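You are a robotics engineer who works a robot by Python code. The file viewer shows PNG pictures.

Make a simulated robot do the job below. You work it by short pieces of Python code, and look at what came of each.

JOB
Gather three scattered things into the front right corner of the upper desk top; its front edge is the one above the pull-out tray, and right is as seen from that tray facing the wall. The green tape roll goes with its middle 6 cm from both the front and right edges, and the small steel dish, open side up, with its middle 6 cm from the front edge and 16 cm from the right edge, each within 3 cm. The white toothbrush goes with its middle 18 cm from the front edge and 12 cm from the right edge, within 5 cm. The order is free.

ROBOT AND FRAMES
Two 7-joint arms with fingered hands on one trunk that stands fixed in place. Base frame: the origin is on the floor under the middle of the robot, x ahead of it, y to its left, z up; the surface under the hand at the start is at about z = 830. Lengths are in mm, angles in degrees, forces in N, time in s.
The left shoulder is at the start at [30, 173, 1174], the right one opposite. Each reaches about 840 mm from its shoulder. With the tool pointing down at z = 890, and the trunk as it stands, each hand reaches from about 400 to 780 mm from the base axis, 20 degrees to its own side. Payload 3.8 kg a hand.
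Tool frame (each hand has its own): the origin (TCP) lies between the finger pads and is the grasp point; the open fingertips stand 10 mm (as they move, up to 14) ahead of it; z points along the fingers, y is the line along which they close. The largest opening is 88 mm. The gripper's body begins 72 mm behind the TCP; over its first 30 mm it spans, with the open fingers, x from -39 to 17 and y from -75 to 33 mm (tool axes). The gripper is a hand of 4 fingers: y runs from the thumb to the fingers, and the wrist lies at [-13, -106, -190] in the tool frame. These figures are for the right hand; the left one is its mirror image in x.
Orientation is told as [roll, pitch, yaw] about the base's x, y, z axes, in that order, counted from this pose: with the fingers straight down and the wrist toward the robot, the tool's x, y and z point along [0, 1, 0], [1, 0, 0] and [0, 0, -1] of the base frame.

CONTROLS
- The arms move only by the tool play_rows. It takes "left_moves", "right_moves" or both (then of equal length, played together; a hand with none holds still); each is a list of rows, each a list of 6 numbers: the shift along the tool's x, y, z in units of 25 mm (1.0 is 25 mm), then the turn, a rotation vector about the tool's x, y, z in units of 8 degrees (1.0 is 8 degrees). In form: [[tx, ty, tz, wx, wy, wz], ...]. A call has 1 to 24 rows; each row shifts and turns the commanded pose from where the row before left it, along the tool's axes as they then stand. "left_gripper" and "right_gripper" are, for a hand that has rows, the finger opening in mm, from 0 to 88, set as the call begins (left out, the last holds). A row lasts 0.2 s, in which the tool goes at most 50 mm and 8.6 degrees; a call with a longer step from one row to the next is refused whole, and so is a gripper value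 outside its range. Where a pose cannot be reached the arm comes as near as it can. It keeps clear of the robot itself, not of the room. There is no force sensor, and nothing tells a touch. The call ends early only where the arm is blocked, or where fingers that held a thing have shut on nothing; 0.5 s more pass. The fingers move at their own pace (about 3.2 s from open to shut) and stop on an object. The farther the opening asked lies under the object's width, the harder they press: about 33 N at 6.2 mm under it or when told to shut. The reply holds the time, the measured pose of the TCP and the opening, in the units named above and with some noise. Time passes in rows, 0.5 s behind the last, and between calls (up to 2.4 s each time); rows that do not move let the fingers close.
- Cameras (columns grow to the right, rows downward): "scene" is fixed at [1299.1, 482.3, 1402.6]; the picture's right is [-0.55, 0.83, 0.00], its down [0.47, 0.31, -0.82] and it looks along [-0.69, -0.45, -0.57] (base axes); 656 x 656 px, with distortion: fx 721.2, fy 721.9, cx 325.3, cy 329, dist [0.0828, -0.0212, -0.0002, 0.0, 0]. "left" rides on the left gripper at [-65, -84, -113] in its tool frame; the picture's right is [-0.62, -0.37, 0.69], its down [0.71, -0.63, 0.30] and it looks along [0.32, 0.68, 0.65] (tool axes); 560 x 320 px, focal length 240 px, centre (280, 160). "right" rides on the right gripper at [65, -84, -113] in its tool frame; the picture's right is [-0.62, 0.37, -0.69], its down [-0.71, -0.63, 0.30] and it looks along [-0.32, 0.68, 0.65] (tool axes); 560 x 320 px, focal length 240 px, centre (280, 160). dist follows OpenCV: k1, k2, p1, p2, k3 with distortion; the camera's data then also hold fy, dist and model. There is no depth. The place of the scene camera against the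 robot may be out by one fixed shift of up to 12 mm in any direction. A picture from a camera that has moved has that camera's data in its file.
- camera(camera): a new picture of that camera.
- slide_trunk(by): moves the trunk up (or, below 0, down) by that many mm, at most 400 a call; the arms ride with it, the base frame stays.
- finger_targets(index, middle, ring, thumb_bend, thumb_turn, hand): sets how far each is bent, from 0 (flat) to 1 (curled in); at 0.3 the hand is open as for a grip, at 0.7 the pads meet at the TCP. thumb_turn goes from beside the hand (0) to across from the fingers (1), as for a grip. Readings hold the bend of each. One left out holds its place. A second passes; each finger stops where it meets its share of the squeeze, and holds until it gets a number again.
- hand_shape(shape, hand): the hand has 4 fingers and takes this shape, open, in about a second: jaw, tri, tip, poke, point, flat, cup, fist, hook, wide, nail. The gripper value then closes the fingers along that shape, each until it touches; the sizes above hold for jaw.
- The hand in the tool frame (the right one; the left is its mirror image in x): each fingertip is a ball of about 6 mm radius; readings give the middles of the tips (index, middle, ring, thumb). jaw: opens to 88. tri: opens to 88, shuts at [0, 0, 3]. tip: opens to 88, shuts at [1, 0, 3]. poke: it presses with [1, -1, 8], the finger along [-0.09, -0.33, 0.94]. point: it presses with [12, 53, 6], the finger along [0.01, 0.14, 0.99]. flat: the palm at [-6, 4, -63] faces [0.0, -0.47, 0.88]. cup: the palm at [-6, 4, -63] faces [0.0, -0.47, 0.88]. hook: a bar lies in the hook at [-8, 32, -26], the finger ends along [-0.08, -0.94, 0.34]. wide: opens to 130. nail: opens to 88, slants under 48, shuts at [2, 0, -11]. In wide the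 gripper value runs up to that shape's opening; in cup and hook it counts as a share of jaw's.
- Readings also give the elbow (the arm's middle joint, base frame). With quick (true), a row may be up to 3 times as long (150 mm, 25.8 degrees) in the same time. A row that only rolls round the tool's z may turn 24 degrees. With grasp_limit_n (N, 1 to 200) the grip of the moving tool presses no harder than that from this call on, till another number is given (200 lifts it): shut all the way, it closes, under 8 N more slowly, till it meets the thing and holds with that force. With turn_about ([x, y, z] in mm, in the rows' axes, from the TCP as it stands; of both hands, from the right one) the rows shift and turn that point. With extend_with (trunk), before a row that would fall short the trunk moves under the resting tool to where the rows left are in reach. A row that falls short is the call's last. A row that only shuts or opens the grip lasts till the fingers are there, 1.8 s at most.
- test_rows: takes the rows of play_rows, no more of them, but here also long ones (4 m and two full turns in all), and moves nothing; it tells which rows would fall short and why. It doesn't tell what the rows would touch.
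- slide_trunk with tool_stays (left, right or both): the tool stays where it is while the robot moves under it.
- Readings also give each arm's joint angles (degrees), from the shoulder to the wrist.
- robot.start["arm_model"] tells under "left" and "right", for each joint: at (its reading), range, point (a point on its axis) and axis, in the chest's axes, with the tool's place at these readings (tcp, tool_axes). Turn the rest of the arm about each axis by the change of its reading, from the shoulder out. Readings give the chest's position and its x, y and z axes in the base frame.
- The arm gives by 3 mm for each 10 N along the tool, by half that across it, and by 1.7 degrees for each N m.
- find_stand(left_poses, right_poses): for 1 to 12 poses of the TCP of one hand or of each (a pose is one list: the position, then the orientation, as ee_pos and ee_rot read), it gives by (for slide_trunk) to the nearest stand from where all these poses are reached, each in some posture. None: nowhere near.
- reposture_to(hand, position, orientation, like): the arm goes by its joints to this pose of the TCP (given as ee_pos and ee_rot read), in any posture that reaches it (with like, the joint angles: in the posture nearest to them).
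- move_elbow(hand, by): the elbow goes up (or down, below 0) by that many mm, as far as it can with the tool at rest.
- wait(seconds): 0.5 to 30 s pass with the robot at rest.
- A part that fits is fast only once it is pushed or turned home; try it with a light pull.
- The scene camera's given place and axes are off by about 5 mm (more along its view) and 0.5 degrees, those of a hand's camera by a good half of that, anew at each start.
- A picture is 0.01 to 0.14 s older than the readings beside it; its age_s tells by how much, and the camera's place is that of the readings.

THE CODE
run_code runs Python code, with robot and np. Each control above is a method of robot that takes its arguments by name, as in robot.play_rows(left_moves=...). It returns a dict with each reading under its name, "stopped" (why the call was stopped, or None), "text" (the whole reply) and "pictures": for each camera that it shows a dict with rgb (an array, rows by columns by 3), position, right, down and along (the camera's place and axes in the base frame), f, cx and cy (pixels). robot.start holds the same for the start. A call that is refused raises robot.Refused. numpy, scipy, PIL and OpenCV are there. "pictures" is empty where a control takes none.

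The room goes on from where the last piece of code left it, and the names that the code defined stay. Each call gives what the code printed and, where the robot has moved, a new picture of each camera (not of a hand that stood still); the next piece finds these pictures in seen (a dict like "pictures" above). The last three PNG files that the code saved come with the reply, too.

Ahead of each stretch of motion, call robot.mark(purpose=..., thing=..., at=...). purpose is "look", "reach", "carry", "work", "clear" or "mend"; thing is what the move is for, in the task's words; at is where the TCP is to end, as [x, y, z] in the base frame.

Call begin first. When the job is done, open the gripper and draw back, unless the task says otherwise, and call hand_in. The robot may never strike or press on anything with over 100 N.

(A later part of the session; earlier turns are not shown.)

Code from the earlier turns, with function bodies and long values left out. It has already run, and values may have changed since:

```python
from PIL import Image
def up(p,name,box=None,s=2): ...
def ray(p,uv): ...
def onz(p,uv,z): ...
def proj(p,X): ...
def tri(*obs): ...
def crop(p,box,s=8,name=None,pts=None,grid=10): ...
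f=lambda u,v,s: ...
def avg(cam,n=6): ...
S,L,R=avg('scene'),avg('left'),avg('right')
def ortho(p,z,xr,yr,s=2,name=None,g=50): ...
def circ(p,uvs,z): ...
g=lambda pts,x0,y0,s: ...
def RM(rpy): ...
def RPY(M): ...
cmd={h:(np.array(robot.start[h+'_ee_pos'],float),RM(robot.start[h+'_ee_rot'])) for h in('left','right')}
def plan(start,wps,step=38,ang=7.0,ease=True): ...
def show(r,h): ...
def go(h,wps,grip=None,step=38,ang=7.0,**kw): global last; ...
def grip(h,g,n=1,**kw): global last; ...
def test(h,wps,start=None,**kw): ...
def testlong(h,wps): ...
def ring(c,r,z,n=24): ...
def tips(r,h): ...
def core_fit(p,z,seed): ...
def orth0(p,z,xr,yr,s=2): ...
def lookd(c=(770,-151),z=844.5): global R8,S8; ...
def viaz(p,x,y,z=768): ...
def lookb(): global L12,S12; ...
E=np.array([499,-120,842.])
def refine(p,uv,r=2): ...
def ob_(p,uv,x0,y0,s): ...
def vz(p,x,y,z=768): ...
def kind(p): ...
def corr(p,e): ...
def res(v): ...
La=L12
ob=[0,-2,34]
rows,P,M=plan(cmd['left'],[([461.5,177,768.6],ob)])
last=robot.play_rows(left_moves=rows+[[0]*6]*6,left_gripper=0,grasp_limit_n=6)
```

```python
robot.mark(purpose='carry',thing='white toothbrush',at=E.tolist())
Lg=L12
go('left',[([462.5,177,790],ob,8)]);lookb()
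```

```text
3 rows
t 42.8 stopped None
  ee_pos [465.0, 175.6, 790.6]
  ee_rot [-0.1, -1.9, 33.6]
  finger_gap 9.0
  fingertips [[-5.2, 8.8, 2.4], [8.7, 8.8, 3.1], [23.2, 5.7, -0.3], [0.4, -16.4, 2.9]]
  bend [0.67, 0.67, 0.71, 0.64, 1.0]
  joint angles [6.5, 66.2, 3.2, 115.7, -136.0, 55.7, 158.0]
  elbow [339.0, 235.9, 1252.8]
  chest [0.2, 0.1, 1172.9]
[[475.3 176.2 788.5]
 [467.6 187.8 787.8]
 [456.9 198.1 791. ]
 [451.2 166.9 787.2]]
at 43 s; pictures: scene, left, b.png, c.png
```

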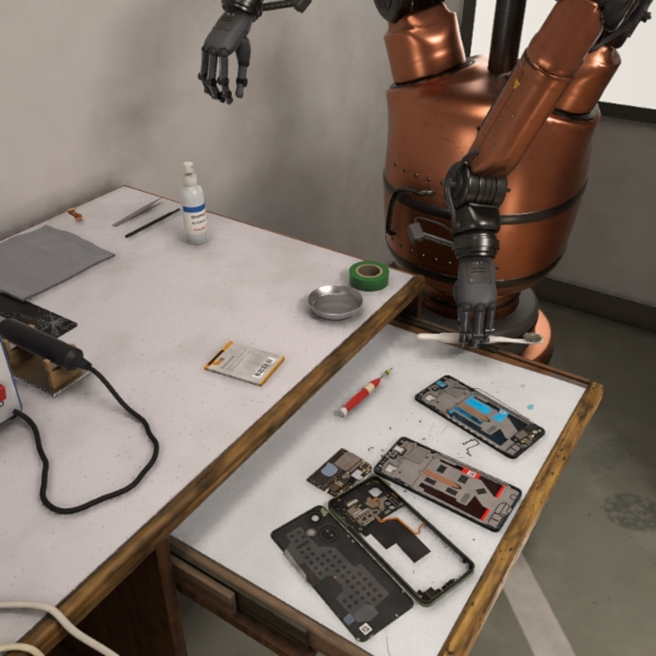

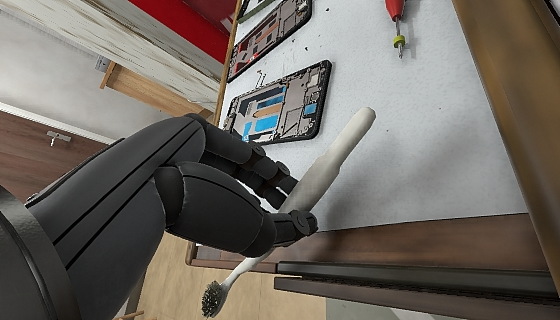

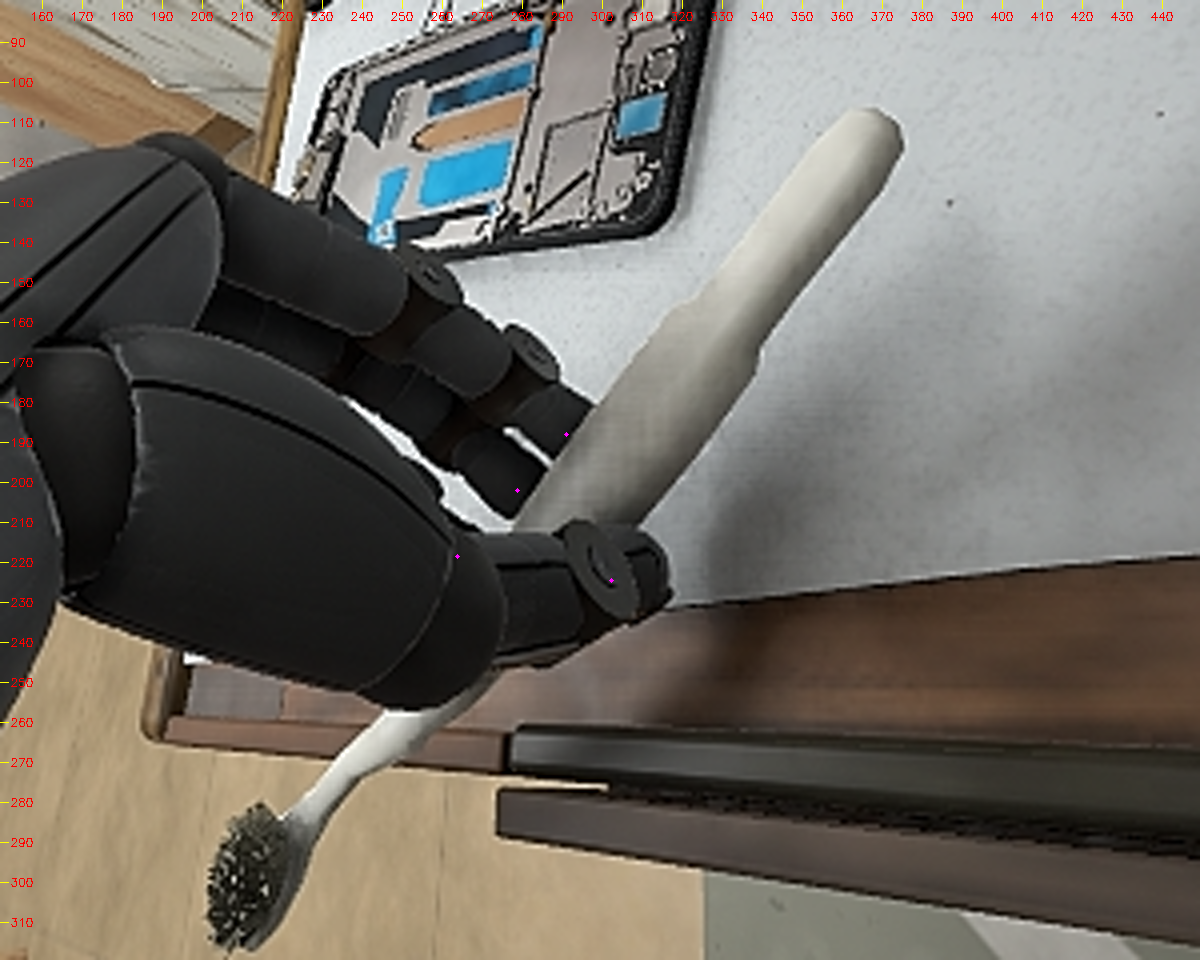

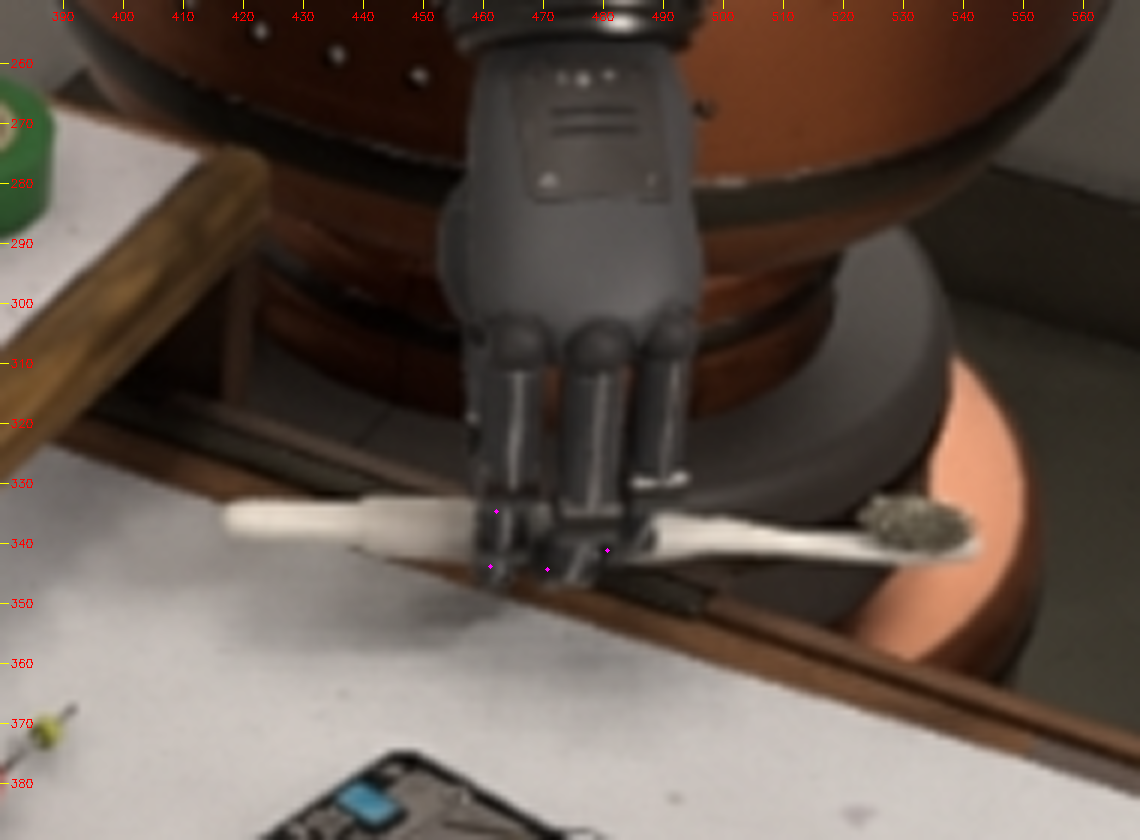

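```python
oe=[0,-2,-75];E=np.array([500,-120,840.])
go('left',[([485,172,850],[0,-2,22],20),([508,110,895],[0,-2,-8],30),([506,-70,890],[0,-2,-62],32),(E+[0,0,22],oe,20)],ang=6.5)
L14=avg('left',3);S14=avg('scene',3);crop(L14,(150,80,450,320),4,'b.png');crop(S14,(200,200,400,340),6,'c.png',tips(last,'left'))
```

```text
20 rows
t 47.2 stopped None
  ee_pos [500.7, -121.4, 863.8]
  ee_rot [-0.1, -2.0, -74.8]
  finger_gap 8.8
  fingertips [[-5.9, 9.3, 3.8], [8.7, 8.8, 3.1], [23.6, 4.1, 0.1], [0.6, -15.2, 3.0]]
  bend [0.66, 0.67, 0.71, 0.63, 1.0]
  joint angles [-10.8, 70.5, 7.5, 85.1, -143.4, -13.8, 81.0]
  elbow [340.3, 138.9, 1269.0]
  chest [0.8, -1.1, 1173.5]
at 47 s; pictures: scene, left, b.png, c.png
```

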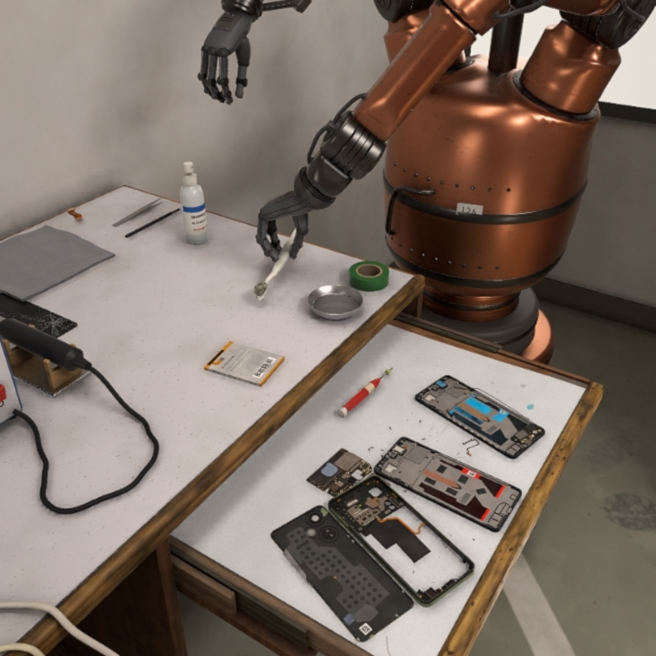

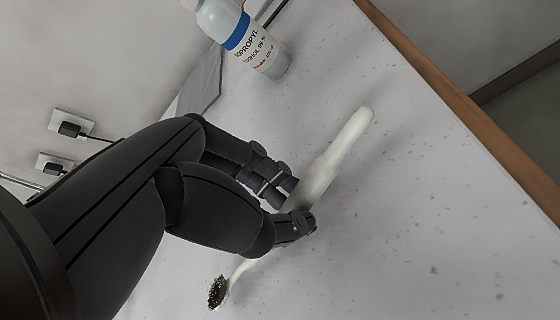

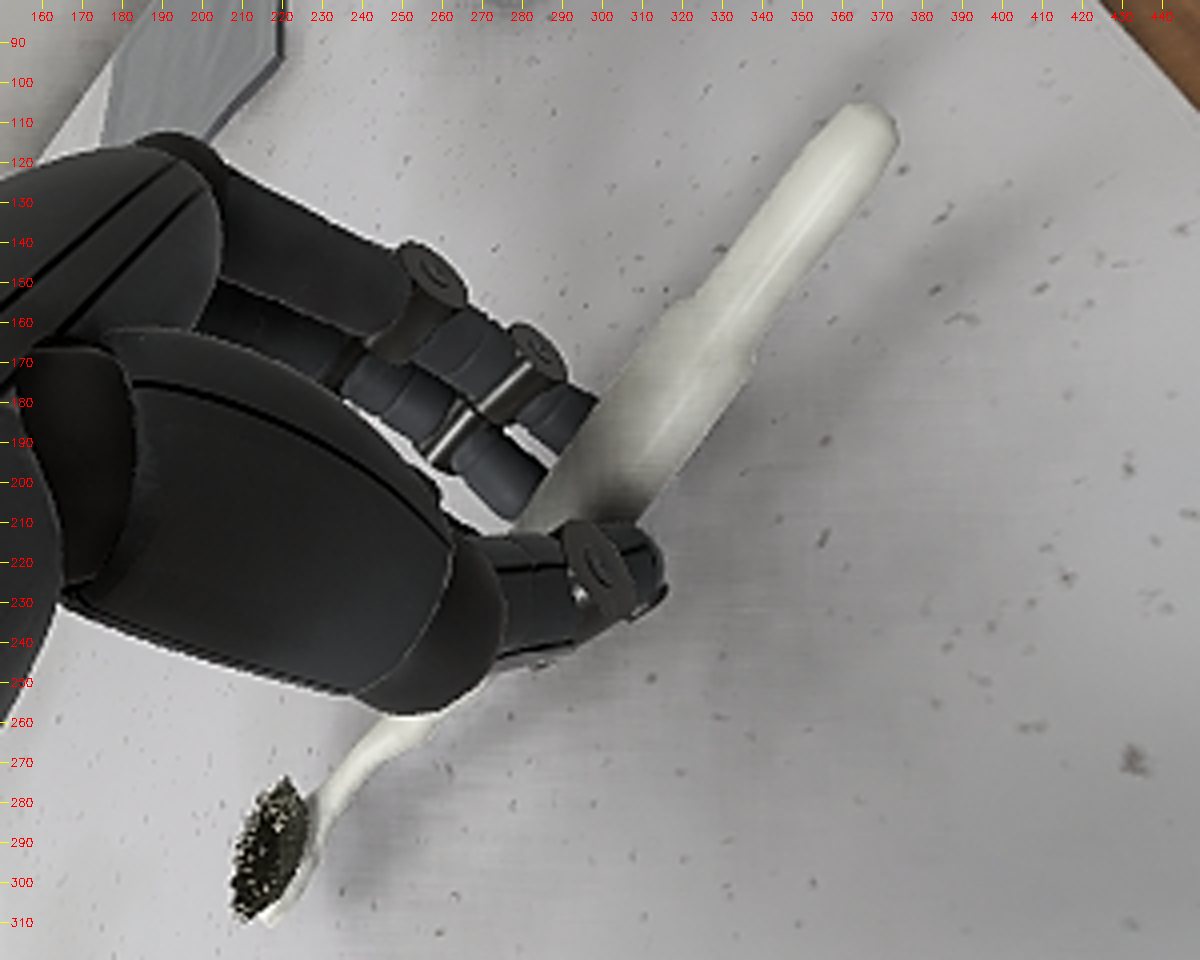

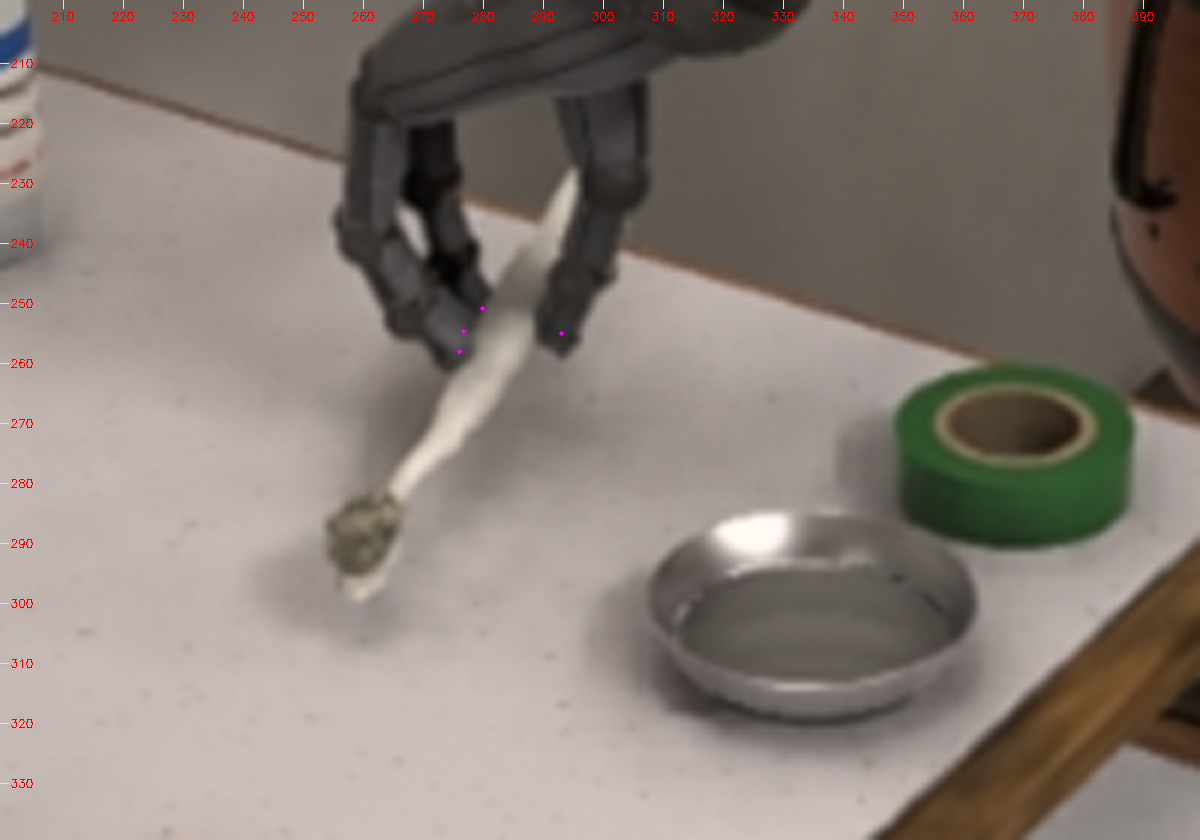

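```python
go('left',[(E+[-1,2,-1],oe,7)])
L14=avg('left',3);S14=avg('scene',3);crop(L14,(150,80,450,320),4,'b.png');crop(S14,(200,200,400,340),6,'c.png',tips(last,'left'))
```

```text
4 rows
t 48.3 stopped None
  ee_pos [500.8, -120.3, 843.4]
  ee_rot [0.1, -2.1, -75.2]
  finger_gap 8.9
  fingertips [[-5.9, 9.3, 3.8], [8.7, 8.8, 3.1], [23.6, 4.1, 0.1], [0.6, -15.2, 3.0]]
  bend [0.66, 0.68, 0.71, 0.63, 1.0]
  joint angles [-10.4, 73.2, 6.4, 83.6, -136.9, -13.9, 73.4]
  elbow [341.8, 133.0, 1250.3]
  chest [-0.5, 0.3, 1173.4]
at 48 s; pictures: scene, left, b.png, c.png
```

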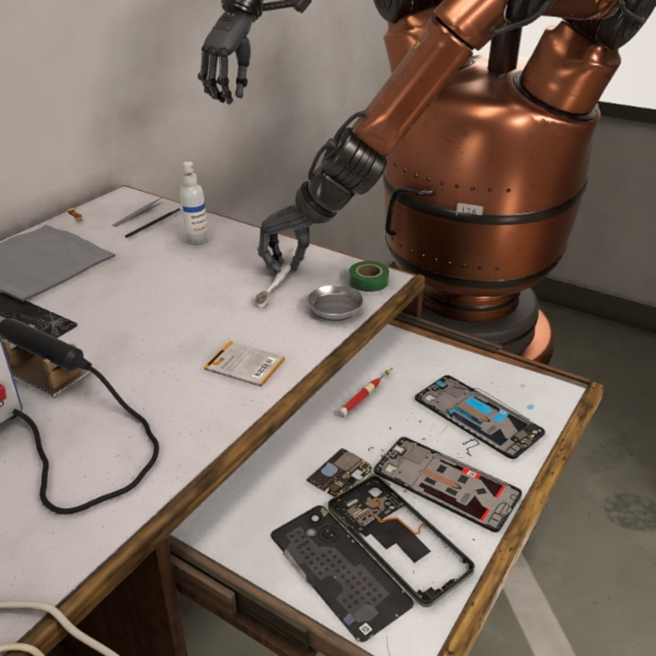

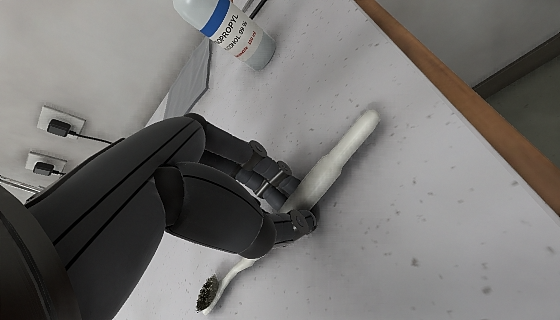

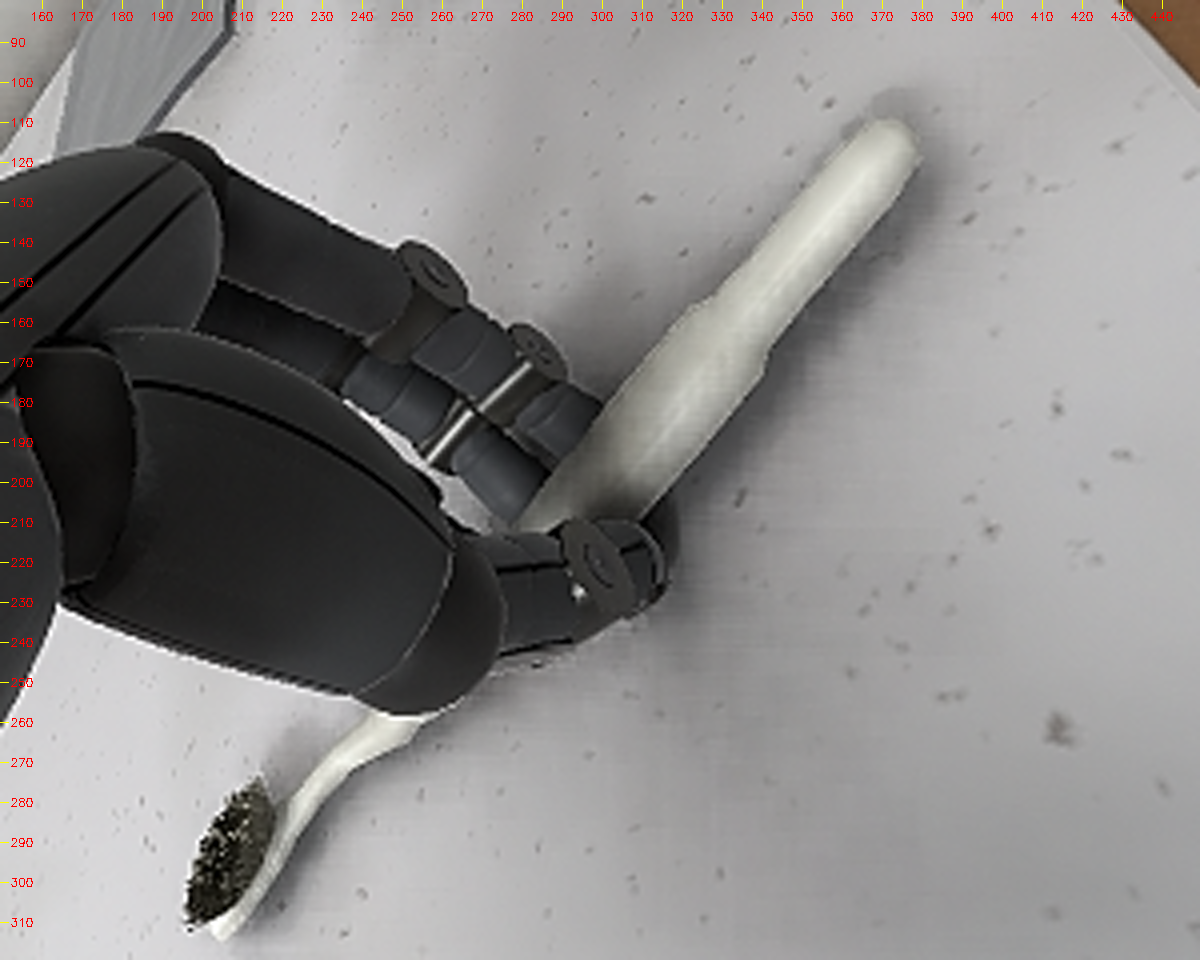

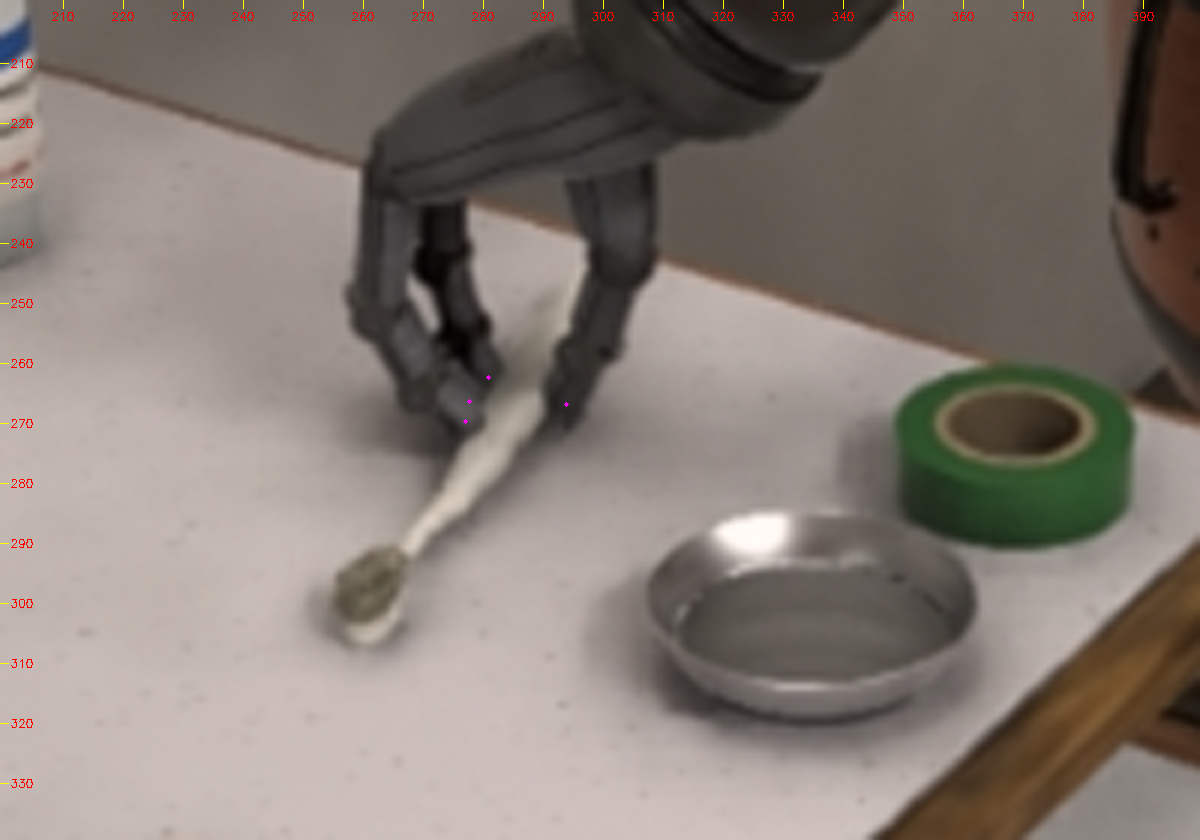

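```python
robot.mark(purpose='clear',thing='white toothbrush',at=[440,150,1050])
p,M=cmd['left'];d=np.array([0,0,-1.5])
last=robot.play_rows(left_moves=[np.r_[M.T@d/25,0,0,0].tolist()]+[[0]*6]*2,left_gripper=36);cmd['left']=(p+d,M);show(last,'left')
assert last['left_finger_gap']>24
p=cmd['left'][0]
go('left',[(p+[0,0,45],oe,16),([480,-30,975],[0,0,-50]),([440,150,1050],[0,0,-10])],grip=60)
S15=avg('scene',5);L15=avg('left',4);R15=avg('right',4)
ortho(S15,836,(370,680),(-220,110),3,'a.png',g=20);ortho(L15,836,(370,680),(-220,110),3,'b.png',g=20)
df=np.abs(S15['rgb'].astype(int)-S['rgb']).sum(2).clip(0,255).astype(np.uint8);Image.fromarray(np.hstack([S15['rgb'],np.dstack([df]*3)])).save('c.png')
```

```text
t 49.3 stopped None
  ee_pos [500.9, -120.1, 840.2]
  ee_rot [0.0, -1.9, -75.3]
  finger_gap 40.2
  fingertips [[-4.8, 25.1, 3.6], [9.0, 23.3, 3.2], [23.5, 23.8, -0.2], [-0.9, -28.0, 1.0]]
  bend [0.53, 0.54, 0.54, 0.5, 1.0]
  joint angles [-10.4, 73.4, 6.3, 83.4, -136.8, -14.0, 73.3]
  elbow [344.2, 136.5, 1248.3]
  chest [-0.5, 0.2, 1173.3]
13 rows
t 52.5 stopped None
  ee_pos [442.6, 149.4, 1049.8]
  ee_rot [-0.2, -0.2, -10.0]
  finger_gap 58.2
  fingertips [[-4.9, 35.0, 2.4], [9.6, 35.7, 3.7], [23.0, 36.1, -0.5], [-0.2, -36.6, 1.2]]
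  bend [0.43, 0.43, 0.43, 0.44, 0.99]
  joint angles [-2.4, 16.0, 0.7, 132.4, -113.8, 12.9, 96.7]
  elbow [154.7, 272.2, 1455.6]
  chest [-0.2, 0.3, 1173.9]
at 52 s; pictures: scene, left, a.png, b.png, c.png
```

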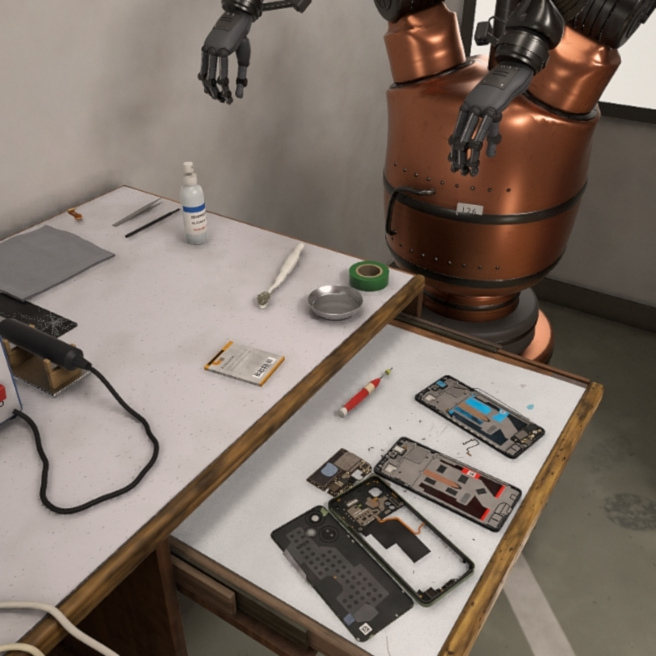

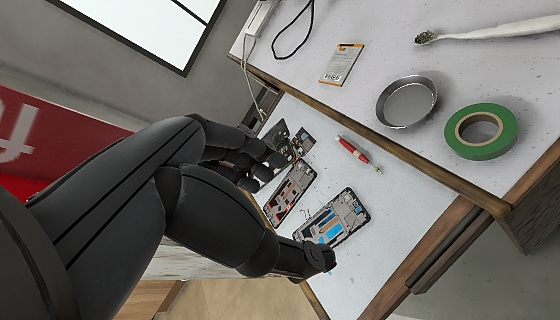

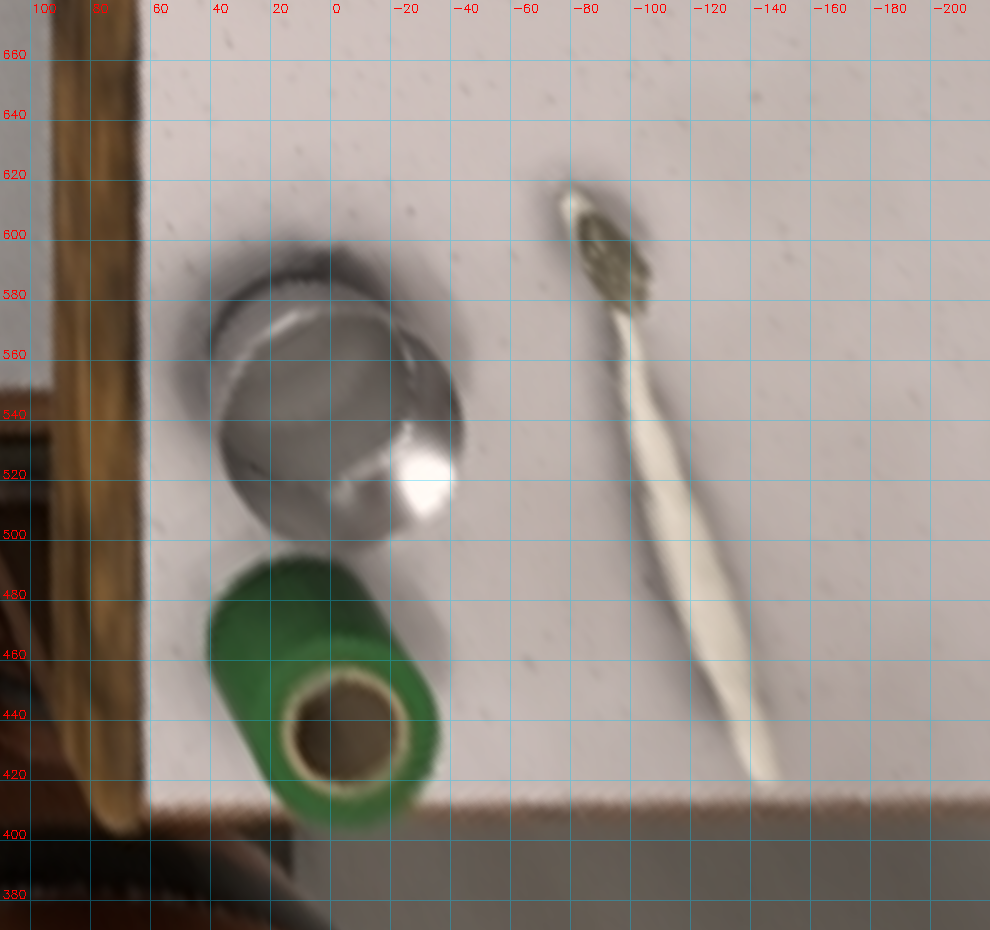

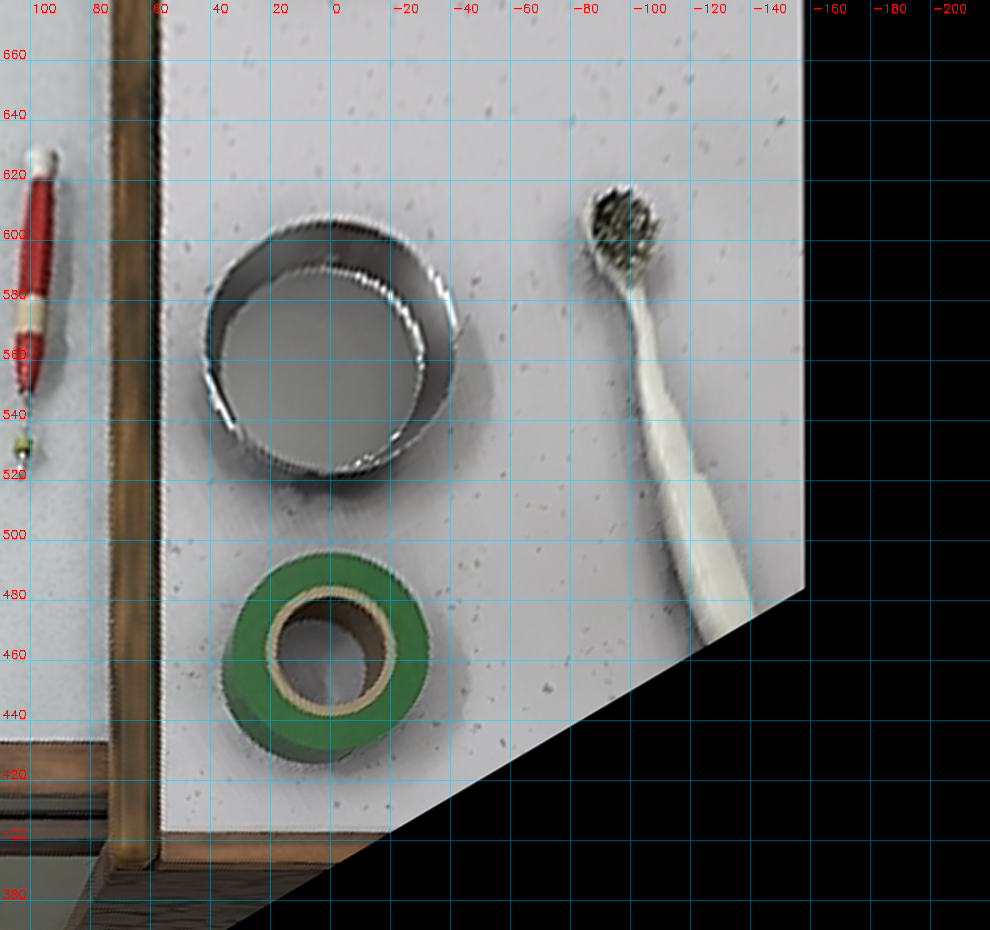

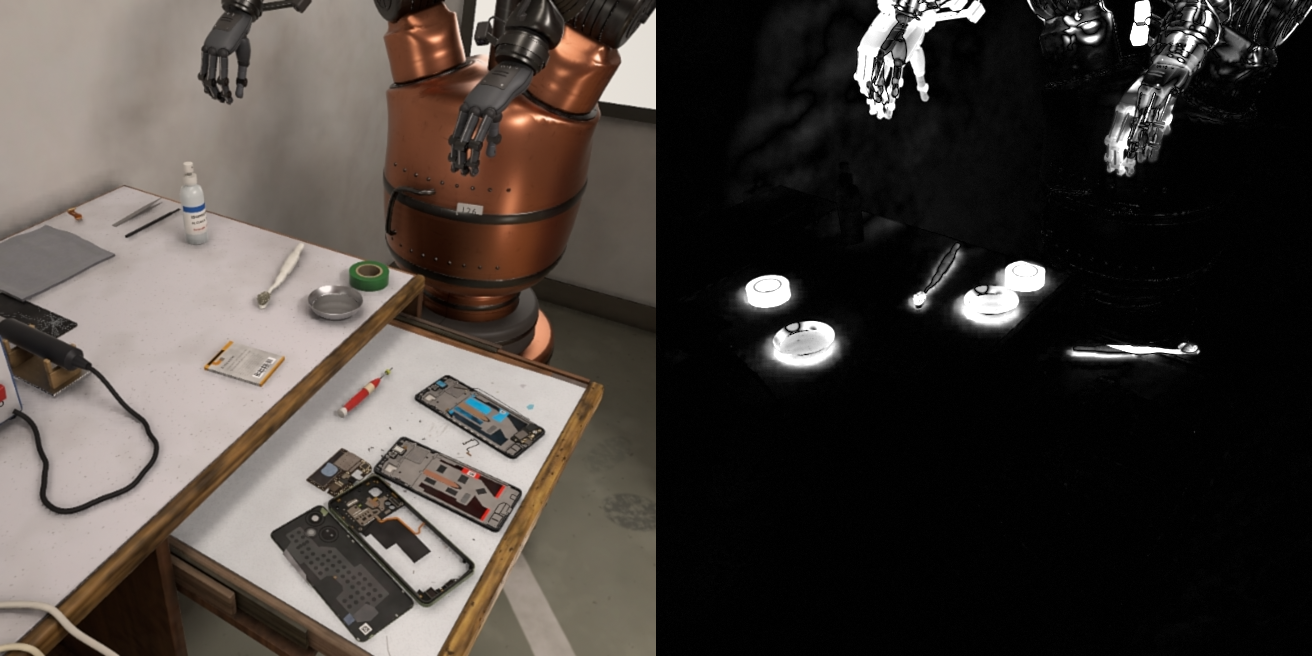

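Request:
hand_in()

```text
Handed in.
```

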